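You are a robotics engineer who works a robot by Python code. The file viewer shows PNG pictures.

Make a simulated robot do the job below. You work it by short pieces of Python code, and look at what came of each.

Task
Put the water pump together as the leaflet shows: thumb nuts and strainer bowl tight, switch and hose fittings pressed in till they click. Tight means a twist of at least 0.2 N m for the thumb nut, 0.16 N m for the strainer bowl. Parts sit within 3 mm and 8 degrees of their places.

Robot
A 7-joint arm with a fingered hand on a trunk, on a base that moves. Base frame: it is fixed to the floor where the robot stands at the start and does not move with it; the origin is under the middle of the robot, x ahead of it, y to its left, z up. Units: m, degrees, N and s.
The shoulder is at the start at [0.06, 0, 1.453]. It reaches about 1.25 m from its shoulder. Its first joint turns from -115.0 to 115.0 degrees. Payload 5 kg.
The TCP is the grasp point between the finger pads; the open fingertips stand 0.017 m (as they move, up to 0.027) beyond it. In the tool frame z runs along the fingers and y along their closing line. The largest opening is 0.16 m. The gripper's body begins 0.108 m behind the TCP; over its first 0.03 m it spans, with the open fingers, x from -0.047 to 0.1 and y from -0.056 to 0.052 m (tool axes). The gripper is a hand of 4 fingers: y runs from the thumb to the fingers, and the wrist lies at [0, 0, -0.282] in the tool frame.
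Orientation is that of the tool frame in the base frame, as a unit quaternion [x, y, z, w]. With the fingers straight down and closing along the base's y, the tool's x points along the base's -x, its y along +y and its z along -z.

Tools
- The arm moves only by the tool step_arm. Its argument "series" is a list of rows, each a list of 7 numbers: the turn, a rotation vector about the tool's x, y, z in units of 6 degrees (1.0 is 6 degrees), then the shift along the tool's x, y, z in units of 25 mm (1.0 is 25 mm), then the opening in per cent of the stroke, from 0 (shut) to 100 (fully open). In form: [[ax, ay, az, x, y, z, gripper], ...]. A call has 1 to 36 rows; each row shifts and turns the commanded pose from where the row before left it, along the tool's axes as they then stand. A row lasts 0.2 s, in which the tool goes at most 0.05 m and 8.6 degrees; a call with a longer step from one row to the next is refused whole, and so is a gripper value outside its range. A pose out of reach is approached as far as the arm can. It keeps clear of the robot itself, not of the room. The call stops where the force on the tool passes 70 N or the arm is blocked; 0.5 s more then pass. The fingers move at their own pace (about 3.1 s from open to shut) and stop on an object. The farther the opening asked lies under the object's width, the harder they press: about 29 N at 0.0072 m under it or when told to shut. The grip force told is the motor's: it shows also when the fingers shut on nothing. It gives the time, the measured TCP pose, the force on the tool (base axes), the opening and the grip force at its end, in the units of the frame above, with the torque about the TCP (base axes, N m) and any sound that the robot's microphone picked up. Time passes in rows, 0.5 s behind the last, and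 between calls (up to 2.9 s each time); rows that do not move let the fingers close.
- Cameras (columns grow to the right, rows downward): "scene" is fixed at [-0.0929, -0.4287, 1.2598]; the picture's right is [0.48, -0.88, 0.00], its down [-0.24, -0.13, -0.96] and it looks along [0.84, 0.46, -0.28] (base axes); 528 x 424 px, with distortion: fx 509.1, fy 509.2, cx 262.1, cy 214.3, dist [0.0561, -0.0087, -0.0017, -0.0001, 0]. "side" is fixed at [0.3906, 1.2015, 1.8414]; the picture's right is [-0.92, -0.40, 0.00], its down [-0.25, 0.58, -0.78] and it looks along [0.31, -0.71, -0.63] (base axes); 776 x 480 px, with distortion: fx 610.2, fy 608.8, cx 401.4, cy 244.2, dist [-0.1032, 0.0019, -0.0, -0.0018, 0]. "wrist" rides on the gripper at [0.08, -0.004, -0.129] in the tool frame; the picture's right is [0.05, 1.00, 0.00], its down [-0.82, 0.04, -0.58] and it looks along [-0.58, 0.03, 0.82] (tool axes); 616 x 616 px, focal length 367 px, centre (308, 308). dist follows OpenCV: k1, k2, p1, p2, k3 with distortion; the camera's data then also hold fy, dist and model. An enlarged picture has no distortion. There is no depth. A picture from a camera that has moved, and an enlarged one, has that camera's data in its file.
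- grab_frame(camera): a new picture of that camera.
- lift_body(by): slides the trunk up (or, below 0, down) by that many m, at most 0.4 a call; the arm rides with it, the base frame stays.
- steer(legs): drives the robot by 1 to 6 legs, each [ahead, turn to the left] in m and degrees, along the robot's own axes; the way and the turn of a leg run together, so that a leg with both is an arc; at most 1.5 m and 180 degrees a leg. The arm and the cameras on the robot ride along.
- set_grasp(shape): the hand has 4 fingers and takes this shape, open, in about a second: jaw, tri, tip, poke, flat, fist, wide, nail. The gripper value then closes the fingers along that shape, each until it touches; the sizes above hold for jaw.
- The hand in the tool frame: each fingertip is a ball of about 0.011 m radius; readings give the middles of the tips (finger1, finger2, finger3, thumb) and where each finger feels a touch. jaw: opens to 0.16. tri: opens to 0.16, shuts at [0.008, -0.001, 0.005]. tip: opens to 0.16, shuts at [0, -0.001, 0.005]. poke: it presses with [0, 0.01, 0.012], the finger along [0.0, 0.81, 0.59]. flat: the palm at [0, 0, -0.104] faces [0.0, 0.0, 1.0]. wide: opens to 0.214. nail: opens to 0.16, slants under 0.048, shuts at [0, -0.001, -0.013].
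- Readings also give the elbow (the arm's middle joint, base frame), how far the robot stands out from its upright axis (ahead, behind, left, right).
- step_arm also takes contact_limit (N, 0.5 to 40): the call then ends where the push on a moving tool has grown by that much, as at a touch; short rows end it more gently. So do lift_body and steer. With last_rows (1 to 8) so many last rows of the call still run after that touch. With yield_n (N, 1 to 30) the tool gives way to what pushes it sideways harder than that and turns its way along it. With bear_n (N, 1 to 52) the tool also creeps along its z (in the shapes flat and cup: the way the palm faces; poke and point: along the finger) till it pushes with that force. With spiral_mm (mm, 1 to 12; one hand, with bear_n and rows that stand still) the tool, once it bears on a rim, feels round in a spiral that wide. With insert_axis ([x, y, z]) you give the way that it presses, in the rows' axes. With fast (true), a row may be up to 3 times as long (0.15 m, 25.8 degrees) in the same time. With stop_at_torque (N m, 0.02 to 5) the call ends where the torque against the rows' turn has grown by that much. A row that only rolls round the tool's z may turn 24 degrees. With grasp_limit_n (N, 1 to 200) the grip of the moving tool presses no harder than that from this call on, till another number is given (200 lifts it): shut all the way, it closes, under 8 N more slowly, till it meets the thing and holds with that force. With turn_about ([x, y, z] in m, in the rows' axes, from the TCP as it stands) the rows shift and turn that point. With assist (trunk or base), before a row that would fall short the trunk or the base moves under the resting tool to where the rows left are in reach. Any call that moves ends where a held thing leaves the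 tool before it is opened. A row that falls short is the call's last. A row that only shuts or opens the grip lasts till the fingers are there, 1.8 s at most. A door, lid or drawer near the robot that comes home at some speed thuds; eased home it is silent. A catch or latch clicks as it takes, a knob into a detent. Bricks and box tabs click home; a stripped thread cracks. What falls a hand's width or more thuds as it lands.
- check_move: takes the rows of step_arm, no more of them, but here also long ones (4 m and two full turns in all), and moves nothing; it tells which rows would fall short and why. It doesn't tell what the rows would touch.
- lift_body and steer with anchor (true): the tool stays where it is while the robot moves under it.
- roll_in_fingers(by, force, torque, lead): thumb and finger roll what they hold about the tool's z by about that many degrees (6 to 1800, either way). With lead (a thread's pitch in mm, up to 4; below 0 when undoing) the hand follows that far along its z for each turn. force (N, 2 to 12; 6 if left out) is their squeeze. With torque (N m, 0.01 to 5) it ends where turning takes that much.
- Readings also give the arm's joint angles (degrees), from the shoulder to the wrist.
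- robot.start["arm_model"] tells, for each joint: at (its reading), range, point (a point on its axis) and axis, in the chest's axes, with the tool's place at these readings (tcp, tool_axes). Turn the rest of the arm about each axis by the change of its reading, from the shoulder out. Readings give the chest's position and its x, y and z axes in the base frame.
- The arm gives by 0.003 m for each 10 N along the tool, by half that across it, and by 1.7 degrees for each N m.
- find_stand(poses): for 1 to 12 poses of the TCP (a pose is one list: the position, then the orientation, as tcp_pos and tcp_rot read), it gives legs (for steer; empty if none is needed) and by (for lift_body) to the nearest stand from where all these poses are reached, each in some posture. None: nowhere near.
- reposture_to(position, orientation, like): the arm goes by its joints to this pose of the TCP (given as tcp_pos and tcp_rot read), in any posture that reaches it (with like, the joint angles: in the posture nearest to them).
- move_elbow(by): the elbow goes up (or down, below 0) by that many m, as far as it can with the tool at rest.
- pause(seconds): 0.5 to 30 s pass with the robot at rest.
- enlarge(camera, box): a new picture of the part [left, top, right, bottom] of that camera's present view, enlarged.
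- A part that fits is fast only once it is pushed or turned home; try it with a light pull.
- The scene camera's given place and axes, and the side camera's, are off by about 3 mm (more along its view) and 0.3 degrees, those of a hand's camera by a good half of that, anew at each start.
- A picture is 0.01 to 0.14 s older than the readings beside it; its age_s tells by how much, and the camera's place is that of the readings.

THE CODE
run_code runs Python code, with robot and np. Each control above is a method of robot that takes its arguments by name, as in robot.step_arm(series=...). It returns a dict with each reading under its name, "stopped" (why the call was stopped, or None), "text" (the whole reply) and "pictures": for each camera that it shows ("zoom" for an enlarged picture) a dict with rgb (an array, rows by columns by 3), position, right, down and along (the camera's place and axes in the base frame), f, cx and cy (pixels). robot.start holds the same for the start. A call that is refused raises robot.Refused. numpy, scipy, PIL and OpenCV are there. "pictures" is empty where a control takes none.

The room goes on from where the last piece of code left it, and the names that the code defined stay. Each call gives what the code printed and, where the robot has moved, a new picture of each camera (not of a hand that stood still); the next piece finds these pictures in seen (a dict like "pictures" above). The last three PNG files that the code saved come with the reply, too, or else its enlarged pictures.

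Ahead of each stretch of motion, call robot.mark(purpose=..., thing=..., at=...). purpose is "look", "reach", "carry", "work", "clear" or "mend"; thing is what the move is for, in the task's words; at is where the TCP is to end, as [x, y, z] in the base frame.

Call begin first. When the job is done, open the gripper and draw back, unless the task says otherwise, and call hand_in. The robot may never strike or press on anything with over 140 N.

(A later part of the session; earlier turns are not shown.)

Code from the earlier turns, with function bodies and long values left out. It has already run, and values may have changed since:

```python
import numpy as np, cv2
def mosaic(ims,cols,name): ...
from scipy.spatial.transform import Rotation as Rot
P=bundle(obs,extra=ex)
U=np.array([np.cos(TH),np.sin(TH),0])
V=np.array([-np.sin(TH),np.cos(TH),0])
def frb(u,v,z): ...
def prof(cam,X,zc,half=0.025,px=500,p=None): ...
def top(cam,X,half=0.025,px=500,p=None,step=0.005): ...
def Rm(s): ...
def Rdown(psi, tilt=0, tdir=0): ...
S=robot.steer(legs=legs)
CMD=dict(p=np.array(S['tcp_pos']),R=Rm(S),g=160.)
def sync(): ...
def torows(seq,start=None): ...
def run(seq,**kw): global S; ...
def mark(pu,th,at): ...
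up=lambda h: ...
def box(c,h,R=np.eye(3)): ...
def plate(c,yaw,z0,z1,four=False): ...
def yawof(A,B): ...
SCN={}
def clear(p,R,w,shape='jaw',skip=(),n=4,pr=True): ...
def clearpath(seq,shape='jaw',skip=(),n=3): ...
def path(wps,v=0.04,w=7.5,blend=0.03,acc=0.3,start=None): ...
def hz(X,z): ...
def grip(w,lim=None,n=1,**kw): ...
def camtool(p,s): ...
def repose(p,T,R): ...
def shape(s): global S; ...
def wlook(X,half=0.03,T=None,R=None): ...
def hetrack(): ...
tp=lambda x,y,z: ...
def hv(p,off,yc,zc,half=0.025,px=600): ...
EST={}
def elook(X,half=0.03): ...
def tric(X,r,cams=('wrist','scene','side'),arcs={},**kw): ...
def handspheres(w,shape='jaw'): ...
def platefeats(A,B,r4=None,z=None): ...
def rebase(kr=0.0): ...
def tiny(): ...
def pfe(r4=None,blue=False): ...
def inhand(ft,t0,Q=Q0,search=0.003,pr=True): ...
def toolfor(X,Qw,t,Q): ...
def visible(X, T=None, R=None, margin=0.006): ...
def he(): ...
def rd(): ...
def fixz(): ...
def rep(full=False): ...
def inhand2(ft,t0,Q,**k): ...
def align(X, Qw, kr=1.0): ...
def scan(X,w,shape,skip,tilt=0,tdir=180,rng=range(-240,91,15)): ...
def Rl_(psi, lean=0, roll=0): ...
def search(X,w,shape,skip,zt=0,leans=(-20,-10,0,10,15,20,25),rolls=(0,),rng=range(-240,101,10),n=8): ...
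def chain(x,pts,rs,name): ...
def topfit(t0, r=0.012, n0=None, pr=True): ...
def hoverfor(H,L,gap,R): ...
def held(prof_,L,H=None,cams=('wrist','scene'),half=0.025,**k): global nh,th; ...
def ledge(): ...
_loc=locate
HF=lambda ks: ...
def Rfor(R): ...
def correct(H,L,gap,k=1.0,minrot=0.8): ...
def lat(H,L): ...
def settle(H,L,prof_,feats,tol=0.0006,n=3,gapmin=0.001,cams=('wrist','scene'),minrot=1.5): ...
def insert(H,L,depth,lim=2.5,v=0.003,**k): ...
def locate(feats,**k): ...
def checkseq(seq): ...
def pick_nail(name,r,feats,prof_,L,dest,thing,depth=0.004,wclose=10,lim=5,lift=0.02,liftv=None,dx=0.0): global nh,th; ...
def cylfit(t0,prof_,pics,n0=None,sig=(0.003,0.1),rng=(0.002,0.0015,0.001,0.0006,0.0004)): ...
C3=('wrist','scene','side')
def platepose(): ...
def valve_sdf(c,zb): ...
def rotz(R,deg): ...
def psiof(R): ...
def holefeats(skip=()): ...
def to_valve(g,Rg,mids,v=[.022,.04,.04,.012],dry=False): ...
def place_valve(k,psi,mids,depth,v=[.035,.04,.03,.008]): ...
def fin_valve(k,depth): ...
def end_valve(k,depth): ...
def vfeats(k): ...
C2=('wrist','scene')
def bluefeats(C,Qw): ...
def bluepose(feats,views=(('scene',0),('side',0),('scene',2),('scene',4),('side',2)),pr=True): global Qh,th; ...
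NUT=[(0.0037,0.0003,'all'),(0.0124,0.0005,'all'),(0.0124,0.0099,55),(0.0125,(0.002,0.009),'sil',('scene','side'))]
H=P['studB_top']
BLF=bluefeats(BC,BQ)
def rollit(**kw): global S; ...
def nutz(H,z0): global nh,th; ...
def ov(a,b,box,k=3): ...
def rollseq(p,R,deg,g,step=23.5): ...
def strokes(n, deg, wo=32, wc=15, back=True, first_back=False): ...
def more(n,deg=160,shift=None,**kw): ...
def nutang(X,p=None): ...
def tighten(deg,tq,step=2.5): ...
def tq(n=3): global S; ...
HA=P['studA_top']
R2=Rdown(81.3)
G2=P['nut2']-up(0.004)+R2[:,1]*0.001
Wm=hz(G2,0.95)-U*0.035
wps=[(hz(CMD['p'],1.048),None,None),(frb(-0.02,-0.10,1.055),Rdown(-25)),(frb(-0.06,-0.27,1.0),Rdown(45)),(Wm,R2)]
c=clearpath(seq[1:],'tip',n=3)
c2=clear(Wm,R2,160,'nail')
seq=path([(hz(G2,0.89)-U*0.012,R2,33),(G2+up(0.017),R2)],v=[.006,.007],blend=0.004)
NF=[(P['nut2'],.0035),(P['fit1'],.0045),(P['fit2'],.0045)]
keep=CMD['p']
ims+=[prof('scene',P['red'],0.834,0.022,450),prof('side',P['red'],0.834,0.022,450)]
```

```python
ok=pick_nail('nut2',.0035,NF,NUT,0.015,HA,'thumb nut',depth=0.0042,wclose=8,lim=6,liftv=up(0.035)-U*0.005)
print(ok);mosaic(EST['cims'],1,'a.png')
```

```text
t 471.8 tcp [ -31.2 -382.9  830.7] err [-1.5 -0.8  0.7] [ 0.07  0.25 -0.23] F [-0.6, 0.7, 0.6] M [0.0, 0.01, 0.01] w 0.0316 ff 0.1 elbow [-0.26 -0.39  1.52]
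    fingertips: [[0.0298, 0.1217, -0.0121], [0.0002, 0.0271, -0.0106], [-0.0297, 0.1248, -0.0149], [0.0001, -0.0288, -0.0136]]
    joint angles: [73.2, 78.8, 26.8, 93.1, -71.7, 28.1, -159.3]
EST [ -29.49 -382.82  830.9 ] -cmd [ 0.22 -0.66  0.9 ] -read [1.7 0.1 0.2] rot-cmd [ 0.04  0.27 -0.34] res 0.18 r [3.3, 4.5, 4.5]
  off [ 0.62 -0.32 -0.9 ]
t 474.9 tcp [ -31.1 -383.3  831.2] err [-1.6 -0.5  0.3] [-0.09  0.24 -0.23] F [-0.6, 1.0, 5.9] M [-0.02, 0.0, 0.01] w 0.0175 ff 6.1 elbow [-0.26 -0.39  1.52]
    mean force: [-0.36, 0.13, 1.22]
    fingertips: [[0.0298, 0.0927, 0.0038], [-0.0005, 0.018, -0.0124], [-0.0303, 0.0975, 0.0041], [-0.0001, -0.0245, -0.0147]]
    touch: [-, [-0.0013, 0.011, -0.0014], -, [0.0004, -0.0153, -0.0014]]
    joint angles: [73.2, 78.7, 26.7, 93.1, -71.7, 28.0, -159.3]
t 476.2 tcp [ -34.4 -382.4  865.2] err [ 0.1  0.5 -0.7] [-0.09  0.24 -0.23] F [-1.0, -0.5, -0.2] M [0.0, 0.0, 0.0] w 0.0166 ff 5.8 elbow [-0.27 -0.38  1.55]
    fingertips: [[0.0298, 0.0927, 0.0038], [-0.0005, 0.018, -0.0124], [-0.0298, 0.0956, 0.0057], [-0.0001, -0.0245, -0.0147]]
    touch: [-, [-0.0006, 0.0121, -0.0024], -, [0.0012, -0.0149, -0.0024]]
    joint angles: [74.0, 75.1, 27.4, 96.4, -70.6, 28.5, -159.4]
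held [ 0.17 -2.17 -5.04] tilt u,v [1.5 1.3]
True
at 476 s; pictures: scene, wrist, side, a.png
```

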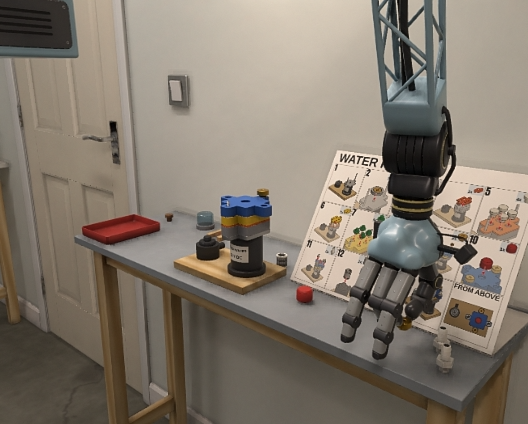

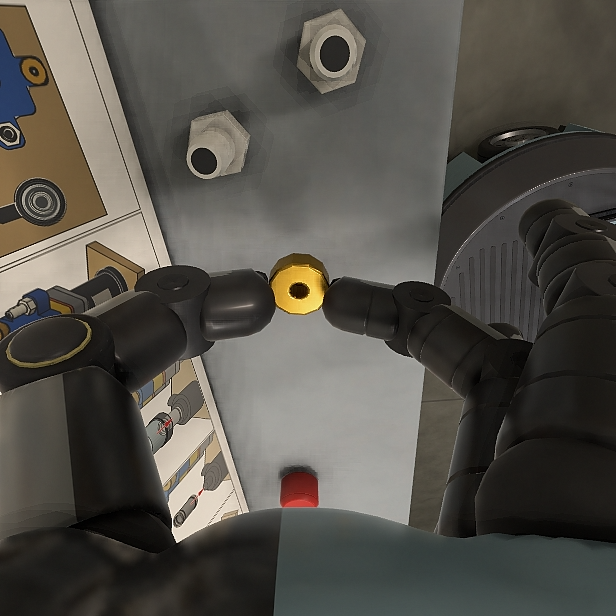

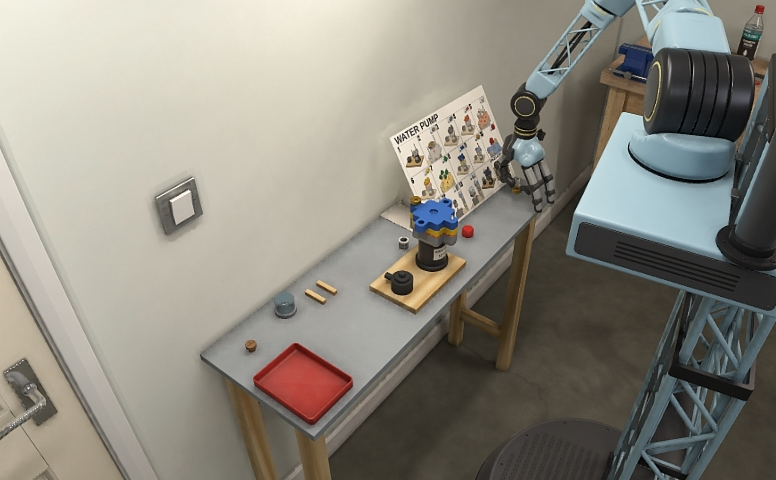

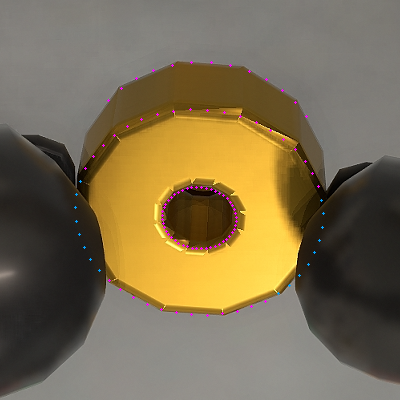

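```python
del SCN['nut2']
H=HA;L=0.015
th=np.array([0.0,-0.0021,-0.0042]);nh=np.array([0,0,-1.])
Rp=Rdown(165);Tn=hoverfor(H,L,0.0045,Rp)
wps=[(frb(-0.055,-0.33,0.96),Rdown(85)),(frb(-0.065,-0.16,1.045),Rdown(115)),(hz(Tn,1.045),Rp),(Tn,Rp)]
seq=path(wps,v=[.035,.04,.03,.008],w=8.3,blend=0.018);c=clearpath(seq,'nail',n=4,skip=('studA',));print(len(seq),c);checkseq(seq)
assert c[0][0]>8
run(seq)
SF=[BLF[2],BLF[3],BLF[4],(P['red'],.0127)]
print([visible(f[0]) for f in SF])
NUT=[(0.0036,0.0004,'all'),(0.0124,0.0005,'all'),(0.0124,0.0102,55),(0.0125,(0.002,0.009),'sil',('scene','side'))]
NUT2=NUT+[(0.0078,0.0149,60,('scene',)),(0.008,(0.0128,0.0144),'sil',('scene',))]
locate(SF);ims=EST['ims'];held(NUT2,L,H,cams=C3);mosaic(EST['cims'],3,'a.png')
```

```text
20 [(27.9, 'bluep', 'th_2', 19), (32.2, 'fit1', 'th_2', 0), (42.0, 'leaflet', 'th_0', 0), (45.1, 'table', 'sq2', 0)]
would fall short: row 14, 15, 16 (row 14: joint 7 at its end (1 is at the shoulder); short by 0.019 m and 6.0 degrees; another posture of the arm reaches the last pose; with assist the robot looks for a place from which the rows are in reach)
t 482.6 tcp [ -57.8  -57.9 1042. ] err [ -5.6 -56.   23.3] [ -0.34   0.12 -18.42] F [-0.9, -0.4, -1.2] M [0.02, -0.01, -0.03] w 0.0167 ff 6.1 elbow [-0.21 -0.29  1.69]
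    fingertips: [[0.0298, 0.0927, 0.0038], [0.0, 0.0163, -0.0113], [-0.0298, 0.0956, 0.0057], [-0.0001, -0.0245, -0.0147]]
    touch: [-, [-0.0003, 0.0096, -0.0012], -, [0.0008, -0.015, -0.0016]]
    joint angles: [63.4, 58.1, 45.1, 131.6, -90.2, 37.3, -171.9]
    out of reach, approached as far as the arm can: row 14 (row 14: joint 7 at its end (1 is at the shoulder); short by 0.017 m and 5.0 degrees)
[True, True, True, True]
EST [ -55.24  -57.77 1042.04] -cmd [2.57 0.08 0.04] -read [2.6 0.1 0. ] rot-cmd [ -0.29   0.13 -17.92] res 0.08 r [10.4, 7.4, 7.4]
held [-1.31 -2.35 -2.61] tilt u,v [1.8 1.5] bottom-hole [ -3.85 -55.68  26.29]
at 484 s; pictures: scene, wrist, side, a.png
```

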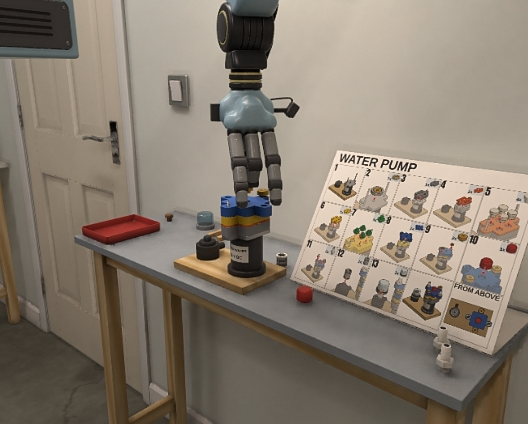

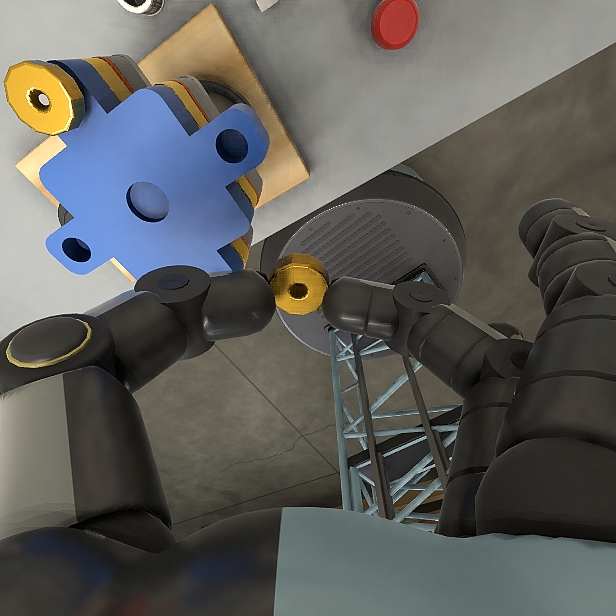

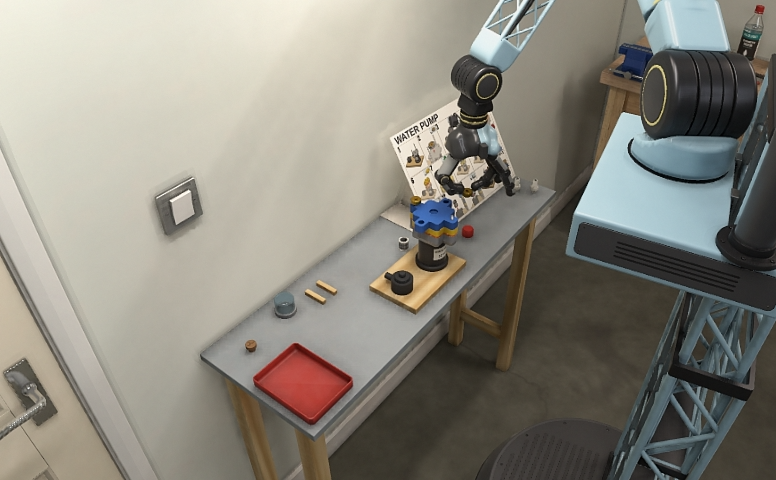

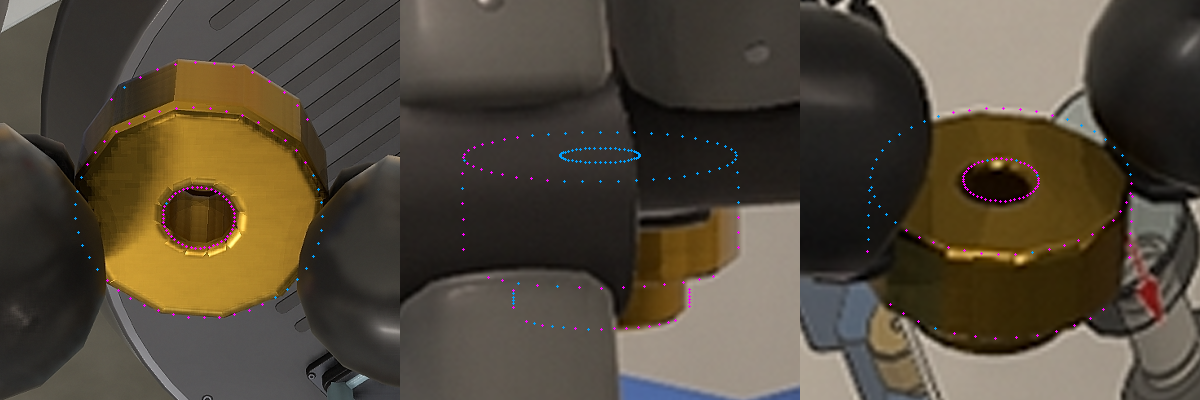

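```python
def reach(seq):
    r=robot.check_move(series=torows(seq[:36]));t=r['text'];ok='every row is in reach' in t
    if not ok: print(t)
    return ok
print(robot.check_move(series=[[0,0,0,0,0,0,5]])['text'])
CMD['p']=EST['T'].copy();CMD['R']=Rm(S)
th=np.array([-0.0006,-0.0022,-0.0035]);nh=np.array([0,0,-1.])
Rp=Rdown(140);Tn=hoverfor(H,L,0.008,Rp)
seq=path([(hz(Tn,1.043),Rp),(Tn,Rp)],v=[.02,.008],w=4,blend=0.012)
full=seq+rollseq(Tn,Rp,155,8)+rollseq(Tn,Rdown(-15),-155,8)
print(len(seq),reach(full),clearpath(seq,'nail',n=3,skip=('studA',)))
if reach(seq):
    mark('carry','thumb nut',Tn);run(seq)
    locate(SF);held(NUT2,L,H,cams=('wrist','side'));mosaic(EST['cims']+[prof('scene',H,1.015,0.03,400)],3,'a.png')
```

```text
every row is in reach
fingertips at the last pose, as now bent (base frame): [[0.674, -0.033, 1.04], [0.709, 0.042, 1.055], [0.632, 0.01, 1.039], [0.739, 0.07, 1.057]]
7 True [(32.1, 'bluep', 'th_2', 6), (52.7, 'stack', 'th_2', 6), (65.8, 'nutB', 'th_1', 6)]
t 489.1 tcp [ -54.1   -3.  1022.7] err [-1.5 -1.1 -0.2] [ 0.2  -0.16  0.52] F [-0.2, -0.1, -0.4] M [0.0, 0.0, 0.0] w 0.0167 ff 5.8 elbow [-0.17 -0.26  1.67]
    fingertips: [[0.0298, 0.0927, 0.0038], [0.0, 0.0163, -0.0113], [-0.0298, 0.0956, 0.0057], [-0.0001, -0.0245, -0.0147]]
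    touch: [-, [-0.0009, 0.0103, -0.0014], -, [0.001, -0.0147, -0.0018]]
    joint angles: [57.1, 60.8, 44.9, 131.9, -94.7, 38.0, -155.9]
EST [ -52.52   -2.72 1023.02] -cmd [ 0.11 -0.86  0.16] -read [1.6 0.3 0.3] rot-cmd [ 0.19 -0.16  0.57] res 0.03 r [10.4, 7.4, 7.4]
held [-0.95 -2.52 -2.75] tilt u,v [1.7 0.6] bottom-hole [-0.42 -0.54  7.42]
at 494 s; pictures: scene, wrist, side, a.png
```

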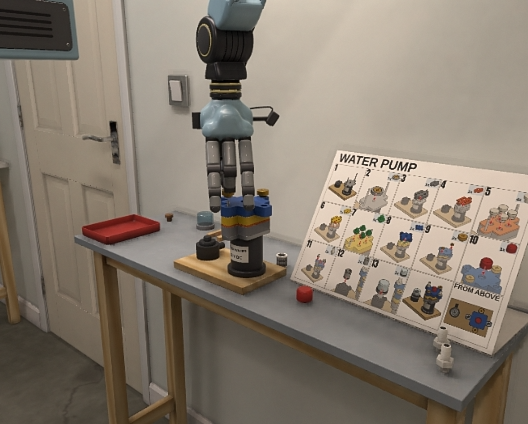

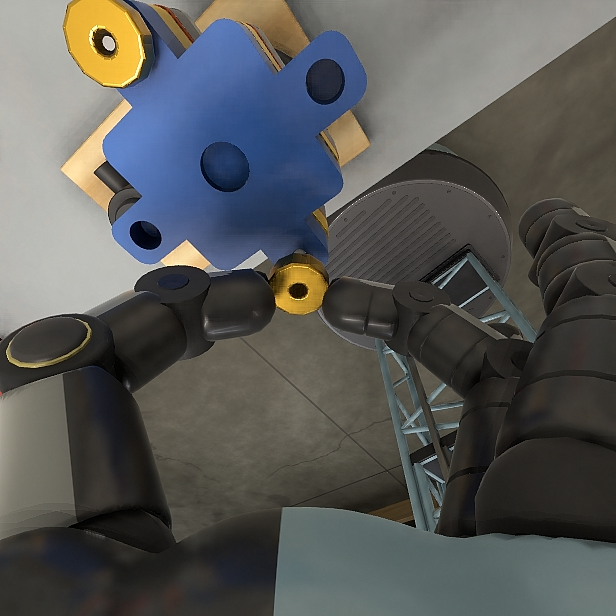

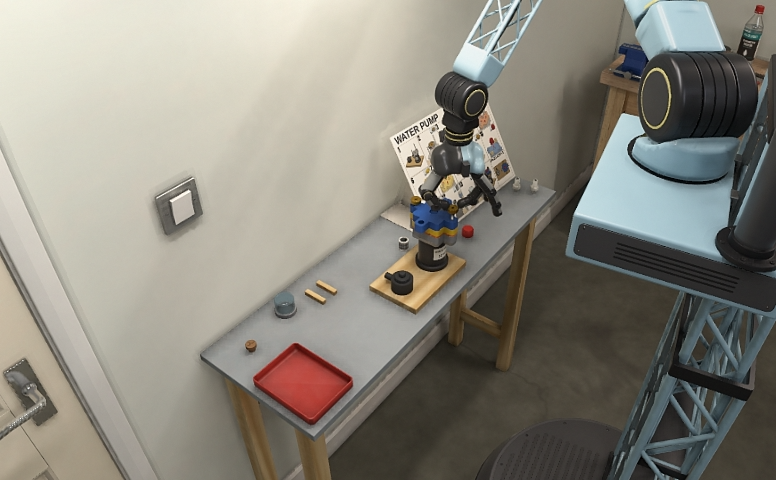

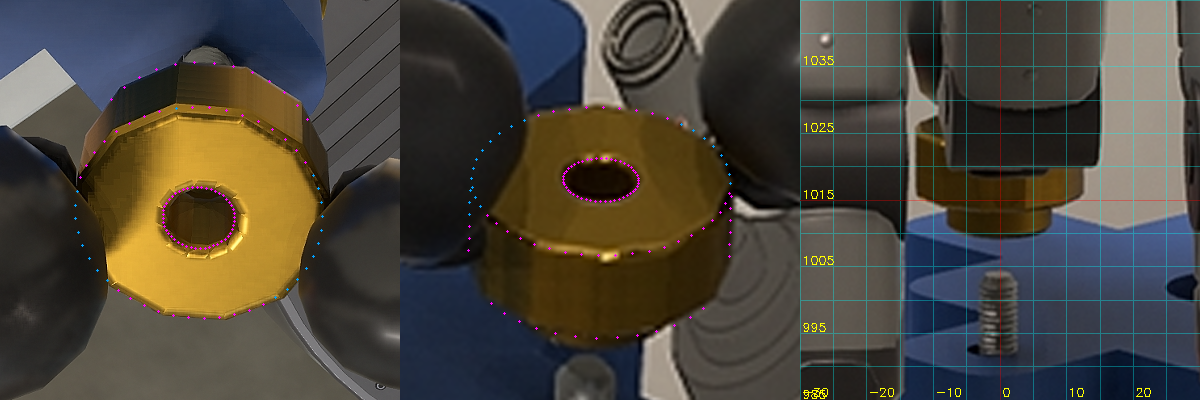

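```python
mark('work','thumb nut',hz(H,1.008))
insert(H,L,0.0078,lim=3,v=0.003)
locate(SF);X,n=held(NUT,L,H,cams=('wrist','side'));ims=EST['cims'];print('top',X[2])
if abs(X[2]-1.0115)<0.0012:
    rebase();p,R=CMD['p'],CMD['R'];c=hz(H,p[2]);seq=[]
    for i in range(1,20):
        D=Rot.from_euler('z',-155*i/19,degrees=True).as_matrix()
        seq.append((c+D@(p-c)*(1-0.5*i/19)-up(0.0004+0.0005*i/19),D@R,8))
    seq.append((seq[-1][0],seq[-1][1],31))
    if reach(seq):
        run(seq,grasp_limit_n=8)
        SF=[BLF[2],BLF[3],BLF[4],(P['red'],.0127)]
        X=nutz(H,1.011);ims=ims+EST['cims']
mosaic(ims,4,'a.png')
```

```text
t 495.7 tcp [ -53.9   -1.7 1008.7] err [-1.7  0.6  0.9] [ 0.2  -0.16  0.52] F [0.4, 0.2, -0.3] M [0.01, 0.02, 0.01] w 0.0164 ff 6.1 elbow [-0.16 -0.27  1.66]
    fingertips: [[0.0298, 0.0927, 0.0038], [0.0, 0.0163, -0.0113], [-0.0298, 0.0956, 0.0057], [-0.0001, -0.0245, -0.0147]]
    touch: [-, [-0.0008, 0.0104, -0.001], -, [0.0001, -0.0162, -0.0023]]
    joint angles: [56.7, 62.7, 43.9, 131.2, -97.2, 38.2, -154.4]
    stopped in row 6: the force on the tool changed by as much as was asked; the commanded pose now lies on the row's line, as far along as the tool got
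EST [ -52.51   -2.56 1008.54] -cmd [-0.28 -0.22 -0.16] -read [ 1.4 -0.9 -0.2] rot-cmd [ 0.23 -0.17  0.59] res 0.02 r [10.4, 7.4, 7.4]
held [-1.   -2.59 -2.51] tilt u,v [1.8 1. ] bottom-hole [-0.43 -0.4  -7.29]
top 1.011064607064743
t 504.7 tcp [ -54.2    2.  1007.5] err [-2.3  0.4 -0.1] [0.12 0.11 0.01] F [-0.6, 0.2, 0.6] M [-0.02, -0.02, 0.01] w 0.0312 ff 0.0 elbow [-0.19 -0.32  1.59]
    fingertips: [[0.0297, 0.1239, -0.0141], [0.0003, 0.0261, -0.0119], [-0.0296, 0.1234, -0.0136], [-0.0002, -0.0285, -0.0141]]
    joint angles: [64.2, 71.4, 53.4, 131.0, -99.6, 50.4, -1.2]
EST [ -53.54    2.15 1007.44] -cmd [-1.66  0.5  -0.2 ] -read [ 0.7  0.1 -0.1] rot-cmd [0.18 0.06 0.22] res 0.09 r [10.4, 7.4, 12.9]
held [-2.38 -2.04 -4.16] tilt u,v [ 0.4 -1.5] bottom-hole [-0.19 -0.27 -6.77]
nut top 1011.58  gap 5.04
at 506 s; pictures: scene, wrist, side, a.png
```

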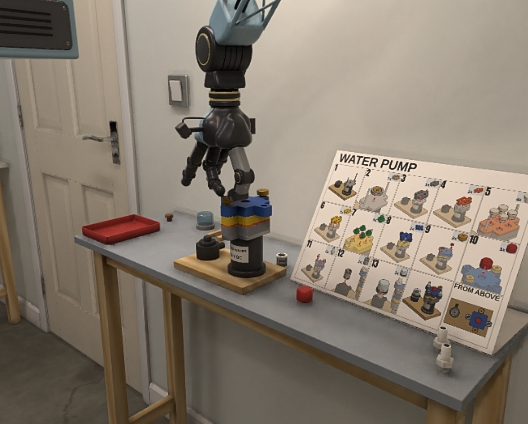

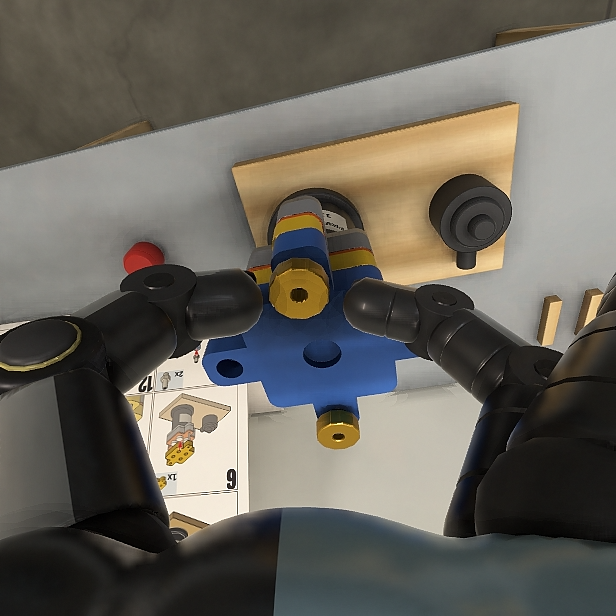

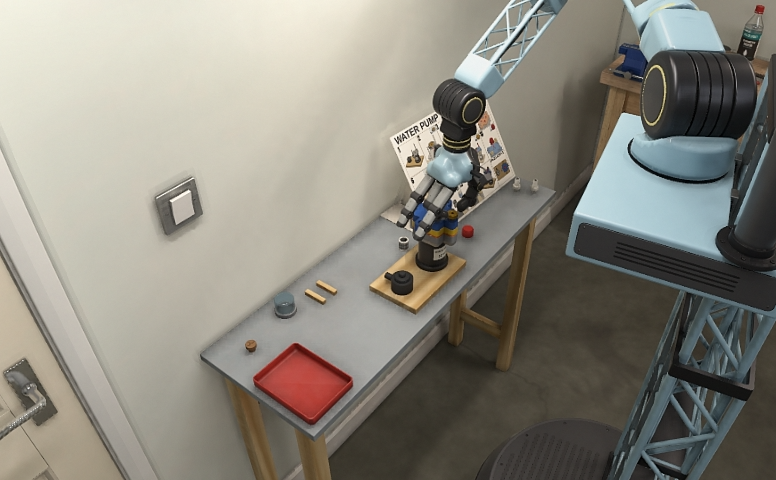

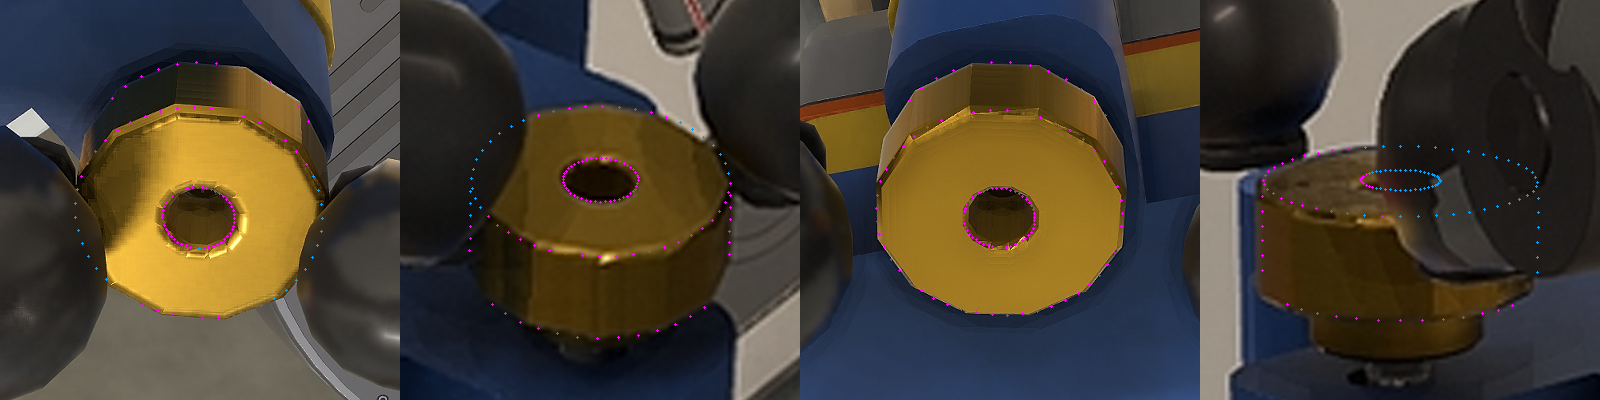

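```python
def more2(n,deg,wo,wc,ptarget=None,back0=None,dz=0.0,**kw):
    # n strokes; each return swing starts with one short row that also lowers the hand by the thread's lead
    while n>0:
        m=min(n,2);n-=m;seq=[];p,R=CMD['p'],CMD['R']
        for i in range(m):
            b=back0 or deg;back0=None
            p=(ptarget if ptarget is not None else p-up(dz));ptarget=None
            R=R@Rot.from_euler('z',-8,degrees=True).as_matrix();seq+=[(p,R,wo)]+rollseq(p,R,-(b-8),wo);R=seq[-1][1]
            seq+=[(p,R,wo),(p,R,wc)]+rollseq(p,R,deg,wc);R=seq[-1][1];seq+=[(p,R,wo)]
        assert len(seq)<=36 and reach(seq)
        run(seq,**kw)
        if S['stopped']: break
def nutz(H,z0,cams=C2):
    global th,nh
    locate(SF);T,R=EST['T'],EST['R'];th=R.T@(hz(H,z0)-T);nh=R.T@up(1)
    X,n=held(NUT2,L,H,cams=cams)
    # slide along the wrist camera's ray onto the stud's axis
    c=T+R@he()[0];d=X-c;t=(d[:2]@(H-c)[:2])/(d[:2]@d[:2]);z2=(c+d*t)[2]
    print('nut top %.2f (on axis %.2f)'%(X[2]*1000,z2*1000));return X
X=nutz(H,1.0112)
rebase()
more2(2,160,28,8,ptarget=hz(H-U*0.0007+V*0.00035,1.0078),dz=0.00044,grasp_limit_n=8)
X=nutz(H,1.0103);mosaic(EST['cims']+[prof('scene',H,1.002,0.02,400)],3,'a.png')
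```

```text
EST [ -53.56    2.11 1007.39] -cmd [-1.68  0.47 -0.25] -read [ 0.6  0.1 -0.1] rot-cmd [0.19 0.05 0.24] res 0.1 r [10.3, 7.4, 12.8]
held [-2.37 -2.08 -4.1 ] tilt u,v [ 0.6 -2.2] bottom-hole [-0.29 -0.16 -6.87]
nut top 1011.48 (on axis 1011.56)
t 517.9 tcp [ -55.1   -2.2 1007.6] err [-2.8 -2.7  0.2] [  0.3    0.3  141.34] F [-6.4, -3.3, 0.9] M [0.03, 0.02, -0.03] w 0.0131 ff 8.0 elbow [-0.17 -0.28  1.64]
    fingertips: [[0.0301, 0.1024, 0.0014], [-0.0001, 0.0172, -0.0121], [-0.03, 0.1038, 0.0009], [0.001, -0.0159, -0.016]]
    touch: [-, [0.0042, 0.0101, -0.0025], -, -]
    joint angles: [58.6, 64.8, 46.5, 131.1, -97.4, 41.6, -140.9]
    stopped in row 12: the held thing left the tool; the commanded pose is now the measured one
EST [ -53.63   -1.89 1008.1 ] -cmd [1.51 0.3  0.5 ] -read [1.5 0.3 0.5] rot-cmd [  0.25   0.28 141.28] res 0.02 r [10.3, 7.4]
held [-0.54 -2.25 -2.86] tilt u,v [-1.2  0.1] bottom-hole [-0.14 -0.35 -7.42]
nut top 1010.94 (on axis 1010.96)
at 522 s; pictures: scene, wrist, side, a.png
```

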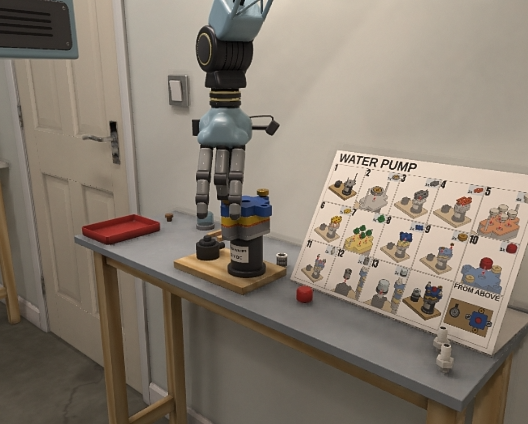

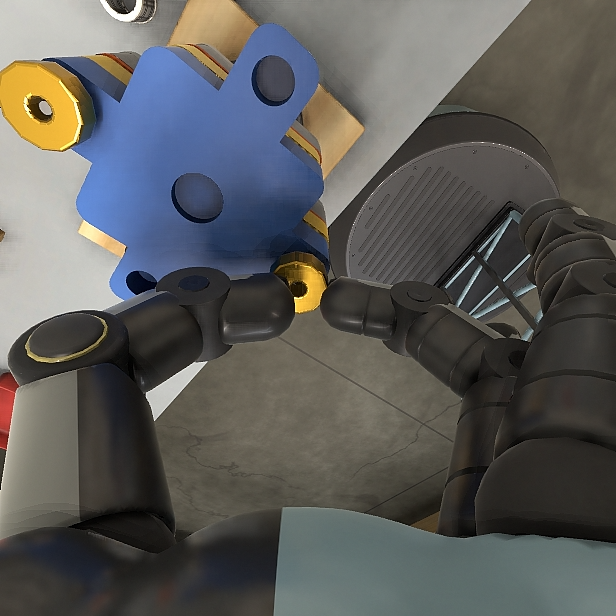

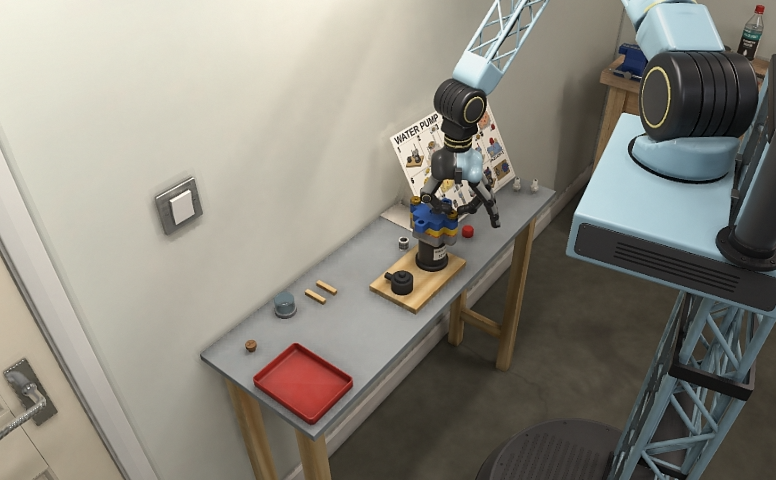

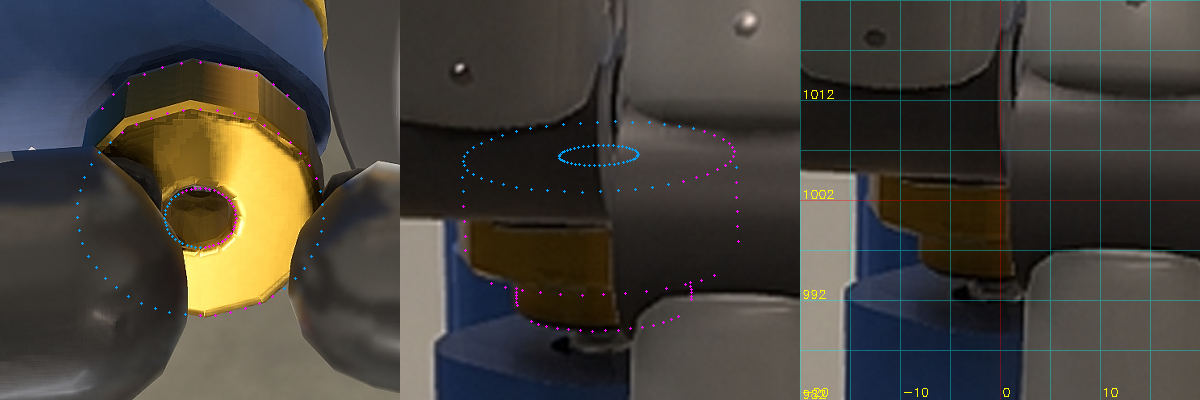

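```python
CMD['p']=EST['T'].copy();CMD['R']=Rm(S);CMD['g']=8
mark('mend','thumb nut',hz(H,1.0063))
grip(29,8,n=1)
SF=[BLF[2],BLF[3],BLF[4]]
X=nutz(H,1.011,cams=('wrist','side'));rebase();ps=psiof(CMD['R'])%360;print(ps)
p=hz(H+U*0.0005,1.0063);R=Rdown(ps)
seq=[(p,R,29),(p,R,29),(p,R,8)]+rollseq(p,R,ps+15,8);seq+=[(p,seq[-1][1],28)]
mark('work','thumb nut',p)
if reach(seq): run(seq)
X=nutz(H,1.0106);mosaic(EST['cims']+[prof('scene',H,1.002,0.02,400)],3,'a.png')
```

```text
t 523.8 tcp [ -54.9   -2.2 1007.3] err [-1.3 -0.4 -0.8] [ 0.11 -0.04 -0.  ] F [-0.1, 0.0, 0.6] M [0.02, 0.01, 0.0] w 0.0304 ff 0.0 elbow [-0.17 -0.28  1.64]
    mean force: [-1.75, -0.73, 0.3]
    fingertips: [[0.03, 0.1239, -0.0139], [-0.0002, 0.0255, -0.0121], [-0.0305, 0.1238, -0.0144], [0.0003, -0.0279, -0.0144]]
    joint angles: [58.6, 64.8, 46.4, 131.1, -97.4, 41.5, -140.9]
EST [ -53.38   -1.74 1007.89] -cmd [ 0.25  0.14 -0.21] -read [1.5 0.5 0.6] rot-cmd [ 0.05 -0.07  0.04] res 0.0 r [10.4, 7.4]
held [-0.45 -2.53 -2.64] tilt u,v [ 0.8 -0. ] bottom-hole [-0.15 -0.09 -7.84]
nut top 1010.52 (on axis 1010.34)
126.34255054157
t 529.8 tcp [ -50.8    1.7 1006.1] err [ 0.3  1.5 -0.2] [-0.   -0.11  0.15] F [0.4, 0.1, 0.1] M [0.01, 0.03, 0.01] w 0.0282 ff 0.0 elbow [-0.2  -0.33  1.57]
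    fingertips: [[0.0298, 0.1199, -0.0106], [0.0005, 0.0239, -0.0116], [-0.0295, 0.1229, -0.0128], [-0.0004, -0.027, -0.0141]]
    joint angles: [65.7, 73.7, 55.2, 130.7, -100.4, 53.2, -1.9]
EST [ -51.17    1.64 1006.06] -cmd [ 0.01  1.43 -0.24] -read [-0.3 -0.1 -0. ] rot-cmd [-0.03 -0.14  0.2 ] res 0.01 r [10.4, 7.4]
held [-0.   -1.99 -4.71] tilt u,v [ 0.7 -1.2] bottom-hole [-0.21 -0.17 -7.59]
nut top 1010.77 (on axis 1010.94)
at 532 s; pictures: scene, wrist, side, a.png
```

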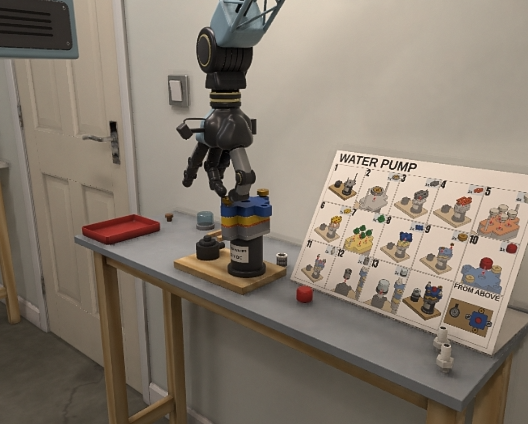

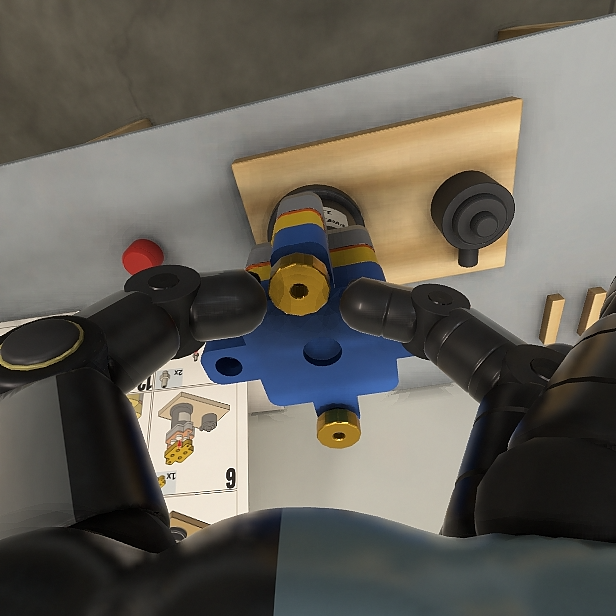

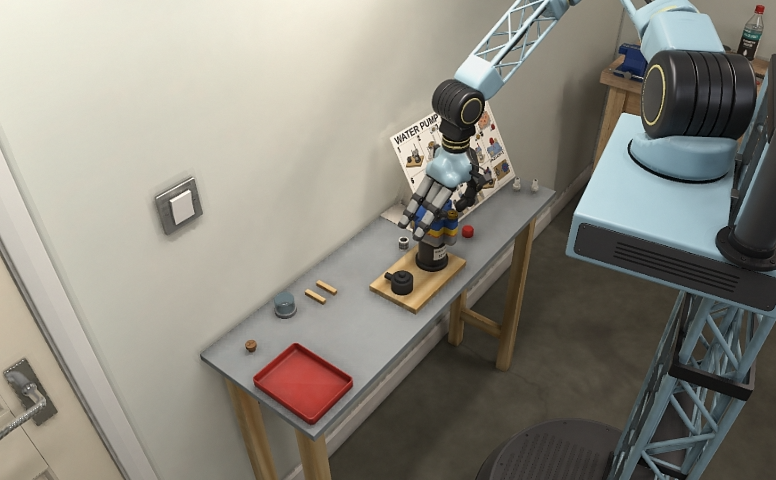

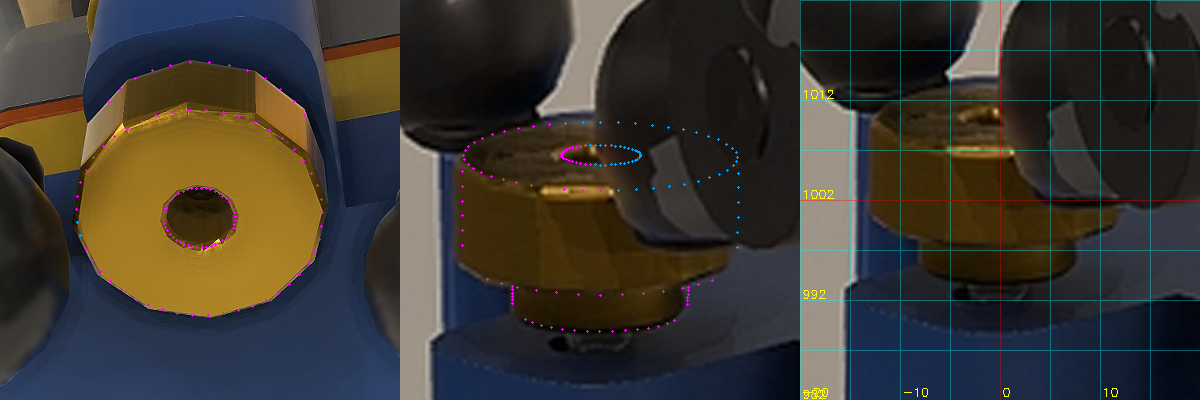

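```python
CMD['p']=CMD['p']+np.array([0,0,EST['T'][2]-CMD['p'][2]])
more2(6,160,28,8,ptarget=hz(CMD['p']-V*0.0003,1.0058),dz=0.00044)
if S['stopped']: CMD['p']=rd();CMD['R']=Rm(S);CMD['g']=8
X=nutz(H,1.008);mosaic(EST['cims']+[prof('scene',H,1.000,0.02,400)],3,'a.png')
```

```text
t 544.4 tcp [ -51.2    1.5 1005.1] err [-0.   1.6 -0.3] [-0.   -0.11  0.01] F [0.9, 0.2, -0.1] M [-0.01, -0.01, -0.01] w 0.027 ff 0.0 elbow [-0.2  -0.33  1.57]
    fingertips: [[0.0298, 0.1199, -0.0106], [0.0005, 0.0239, -0.0116], [-0.0305, 0.1202, -0.0105], [-0.0004, -0.027, -0.0141]]
    joint angles: [65.5, 73.6, 55.0, 130.6, -100.5, 53.1, -1.6]
t 557.3 tcp [ -51.5    0.  1004. ] err [-0.4  0.1 -0.5] [-0.12 -0.11  0.12] F [0.9, 0.3, 0.4] M [0.01, 0.0, 0.02] w 0.0276 ff 0.1 elbow [-0.2  -0.33  1.57]
    fingertips: [[0.0301, 0.1207, -0.0123], [0.0005, 0.0239, -0.0116], [-0.0305, 0.1215, -0.0122], [0.0001, -0.0277, -0.0128]]
    joint angles: [65.5, 73.2, 55.0, 130.8, -100.4, 53.0, -1.6]
t 570.8 tcp [ -50.3    0.6 1004.5] err [0.9 0.7 0.9] [-0.11  0.    0.01] F [0.1, -0.5, -0.4] M [-0.02, -0.02, 0.01] w 0.0283 ff 0.1 elbow [-0.2  -0.33  1.57]
    fingertips: [[0.0296, 0.1177, -0.0083], [0.0002, 0.0252, -0.0117], [-0.0305, 0.1215, -0.0122], [0.0003, -0.0268, -0.0144]]
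    joint angles: [65.4, 73.2, 54.9, 130.6, -100.0, 52.8, -1.7]
EST [ -50.87    1.45 1004.3 ] -cmd [0.3  1.54 0.7 ] -read [-0.6  0.8 -0.2] rot-cmd [-0.1   0.05 -0.09] res 0.01 r [10.3, 7.3]
held [ 0.22 -1.75 -3.95] tilt u,v [ 1.  -1.5] bottom-hole [ -0.11  -0.01 -10.1 ]
nut top 1008.26 (on axis 1008.63)
at 571 s; pictures: scene, wrist, side, a.png
```

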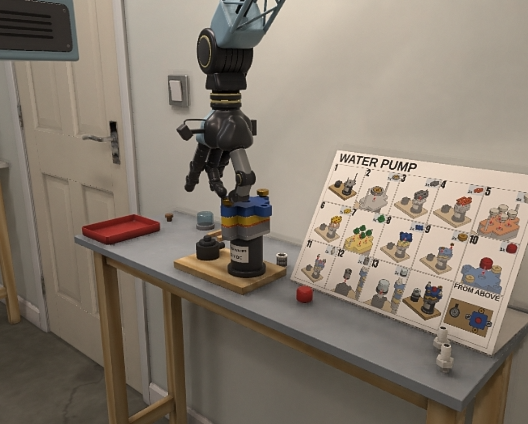

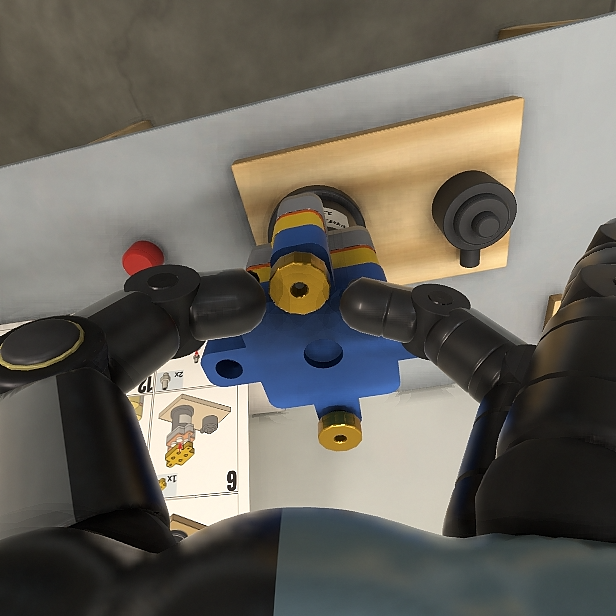

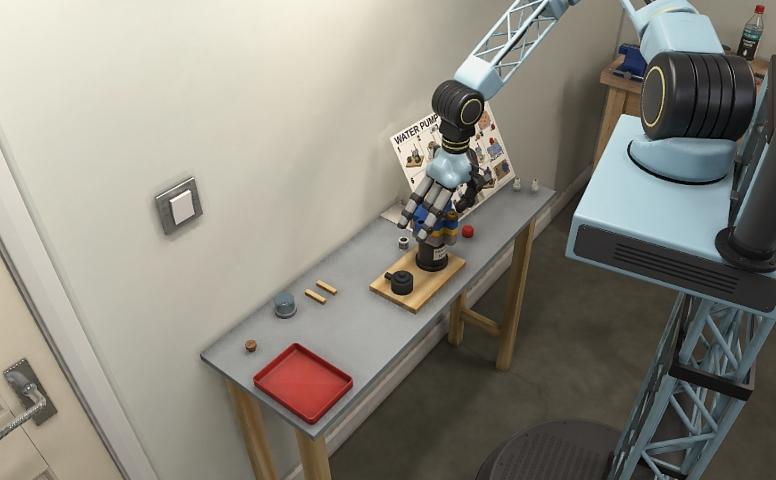

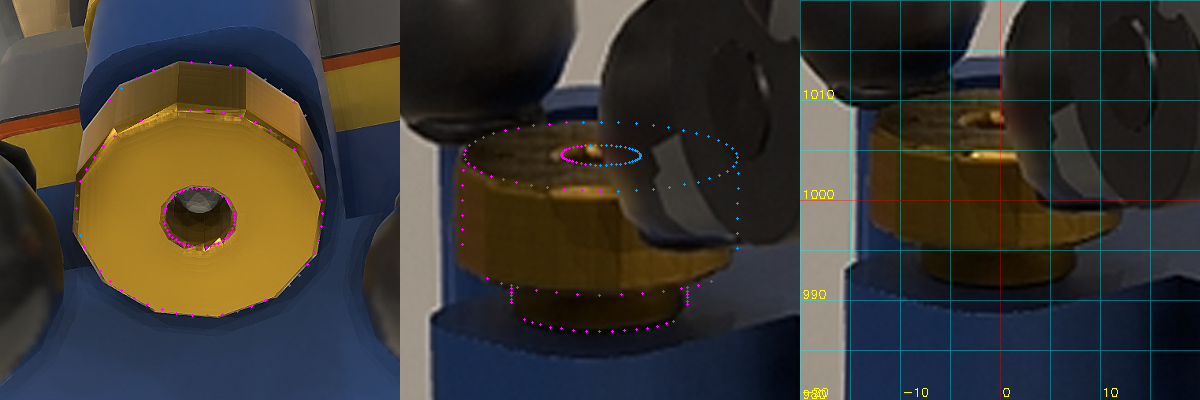

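```python
CMD['p']=CMD['p']+np.array([0,0,EST['T'][2]-CMD['p'][2]])
more2(1,160,28,8,ptarget=hz(CMD['p'],1.0033),stop_at_torque=0.12)
if not S['stopped']:
    X=nutz(H,1.0078);ph=nutang(hz(H,X[2]))
    flat=(ph+15)%30;ps=flat+30*np.floor((146-flat)/30);print('grip at',ps)
    p=hz(CMD['p'],CMD['p'][2]-EST['T'][2]+1.0027);R=rotz(CMD['R'],8)
    seq=[(p,R,28)]+rollseq(p,R,-(ps-psiof(R)),28);R=seq[-1][1];seq+=[(p,R,28),(p,R,0),(p,R,0)]
    if reach(seq): run(seq,grasp_limit_n=20)
    locate(SF);mosaic([EST['nim'],prof('side',H,1.005,0.035,400)],2,'a.png')
```

```text
t 577.5 tcp [ -52.6    0.3 1003.5] err [-1.5  0.4  0.2] [-0.   -0.23 -0.21] F [0.4, 0.8, -0.1] M [0.0, -0.03, -0.01] w 0.028 ff 0.1 elbow [-0.2  -0.33  1.57]
    fingertips: [[0.0291, 0.1178, -0.0088], [-0.0005, 0.0238, -0.0119], [-0.0304, 0.1199, -0.0112], [0.0003, -0.0268, -0.0144]]
    joint angles: [65.3, 73.4, 54.6, 130.7, -100.9, 52.7, -1.1]
EST [ -51.38    1.14 1003.47] -cmd [-0.21  1.23  0.17] -read [ 1.3  0.9 -0. ] rot-cmd [-0.05 -0.27 -0.17] res 0.02 r [10.4, 7.4]
held [ 0.1  -1.49 -4.79] tilt u,v [ 0.6 -0.8] bottom-hole [ -0.39  -0.27 -10.1 ]
nut top 1008.26 (on axis 1008.11)
vertices at 4.0 flats (psi) at 19.0
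grip at 139.0
t 581.6 tcp [ -50.9    1.  1001.9] err [ 0.3  1.1 -0.6] [ 0.2  -0.17 -0.37] F [-1.7, 0.4, 0.1] M [-0.01, 0.01, 0.02] w 0.0201 ff 8.6 elbow [-0.16 -0.27  1.64]
    mean force: [-0.21, -0.1, 0.11]
    fingertips: [[0.0298, 0.1127, -0.0041], [0.0003, 0.022, -0.0122], [-0.0298, 0.109, -0.0027], [-0.0004, -0.0201, -0.0137]]
    touch: [-, [0.0019, 0.0151, -0.0039], -, [-0.0022, -0.0107, -0.0032]]
    joint angles: [56.6, 64.0, 44.3, 130.6, -97.8, 39.2, -152.2]
EST [ -49.62    0.89 1002.2 ] -cmd [ 1.55  0.98 -0.33] -read [ 1.2 -0.1  0.3] rot-cmd [ 0.18 -0.12 -0.32] res 0.03 r [10.4, 7.4, 7.4]
at 582 s; pictures: scene, wrist, side, a.png
```

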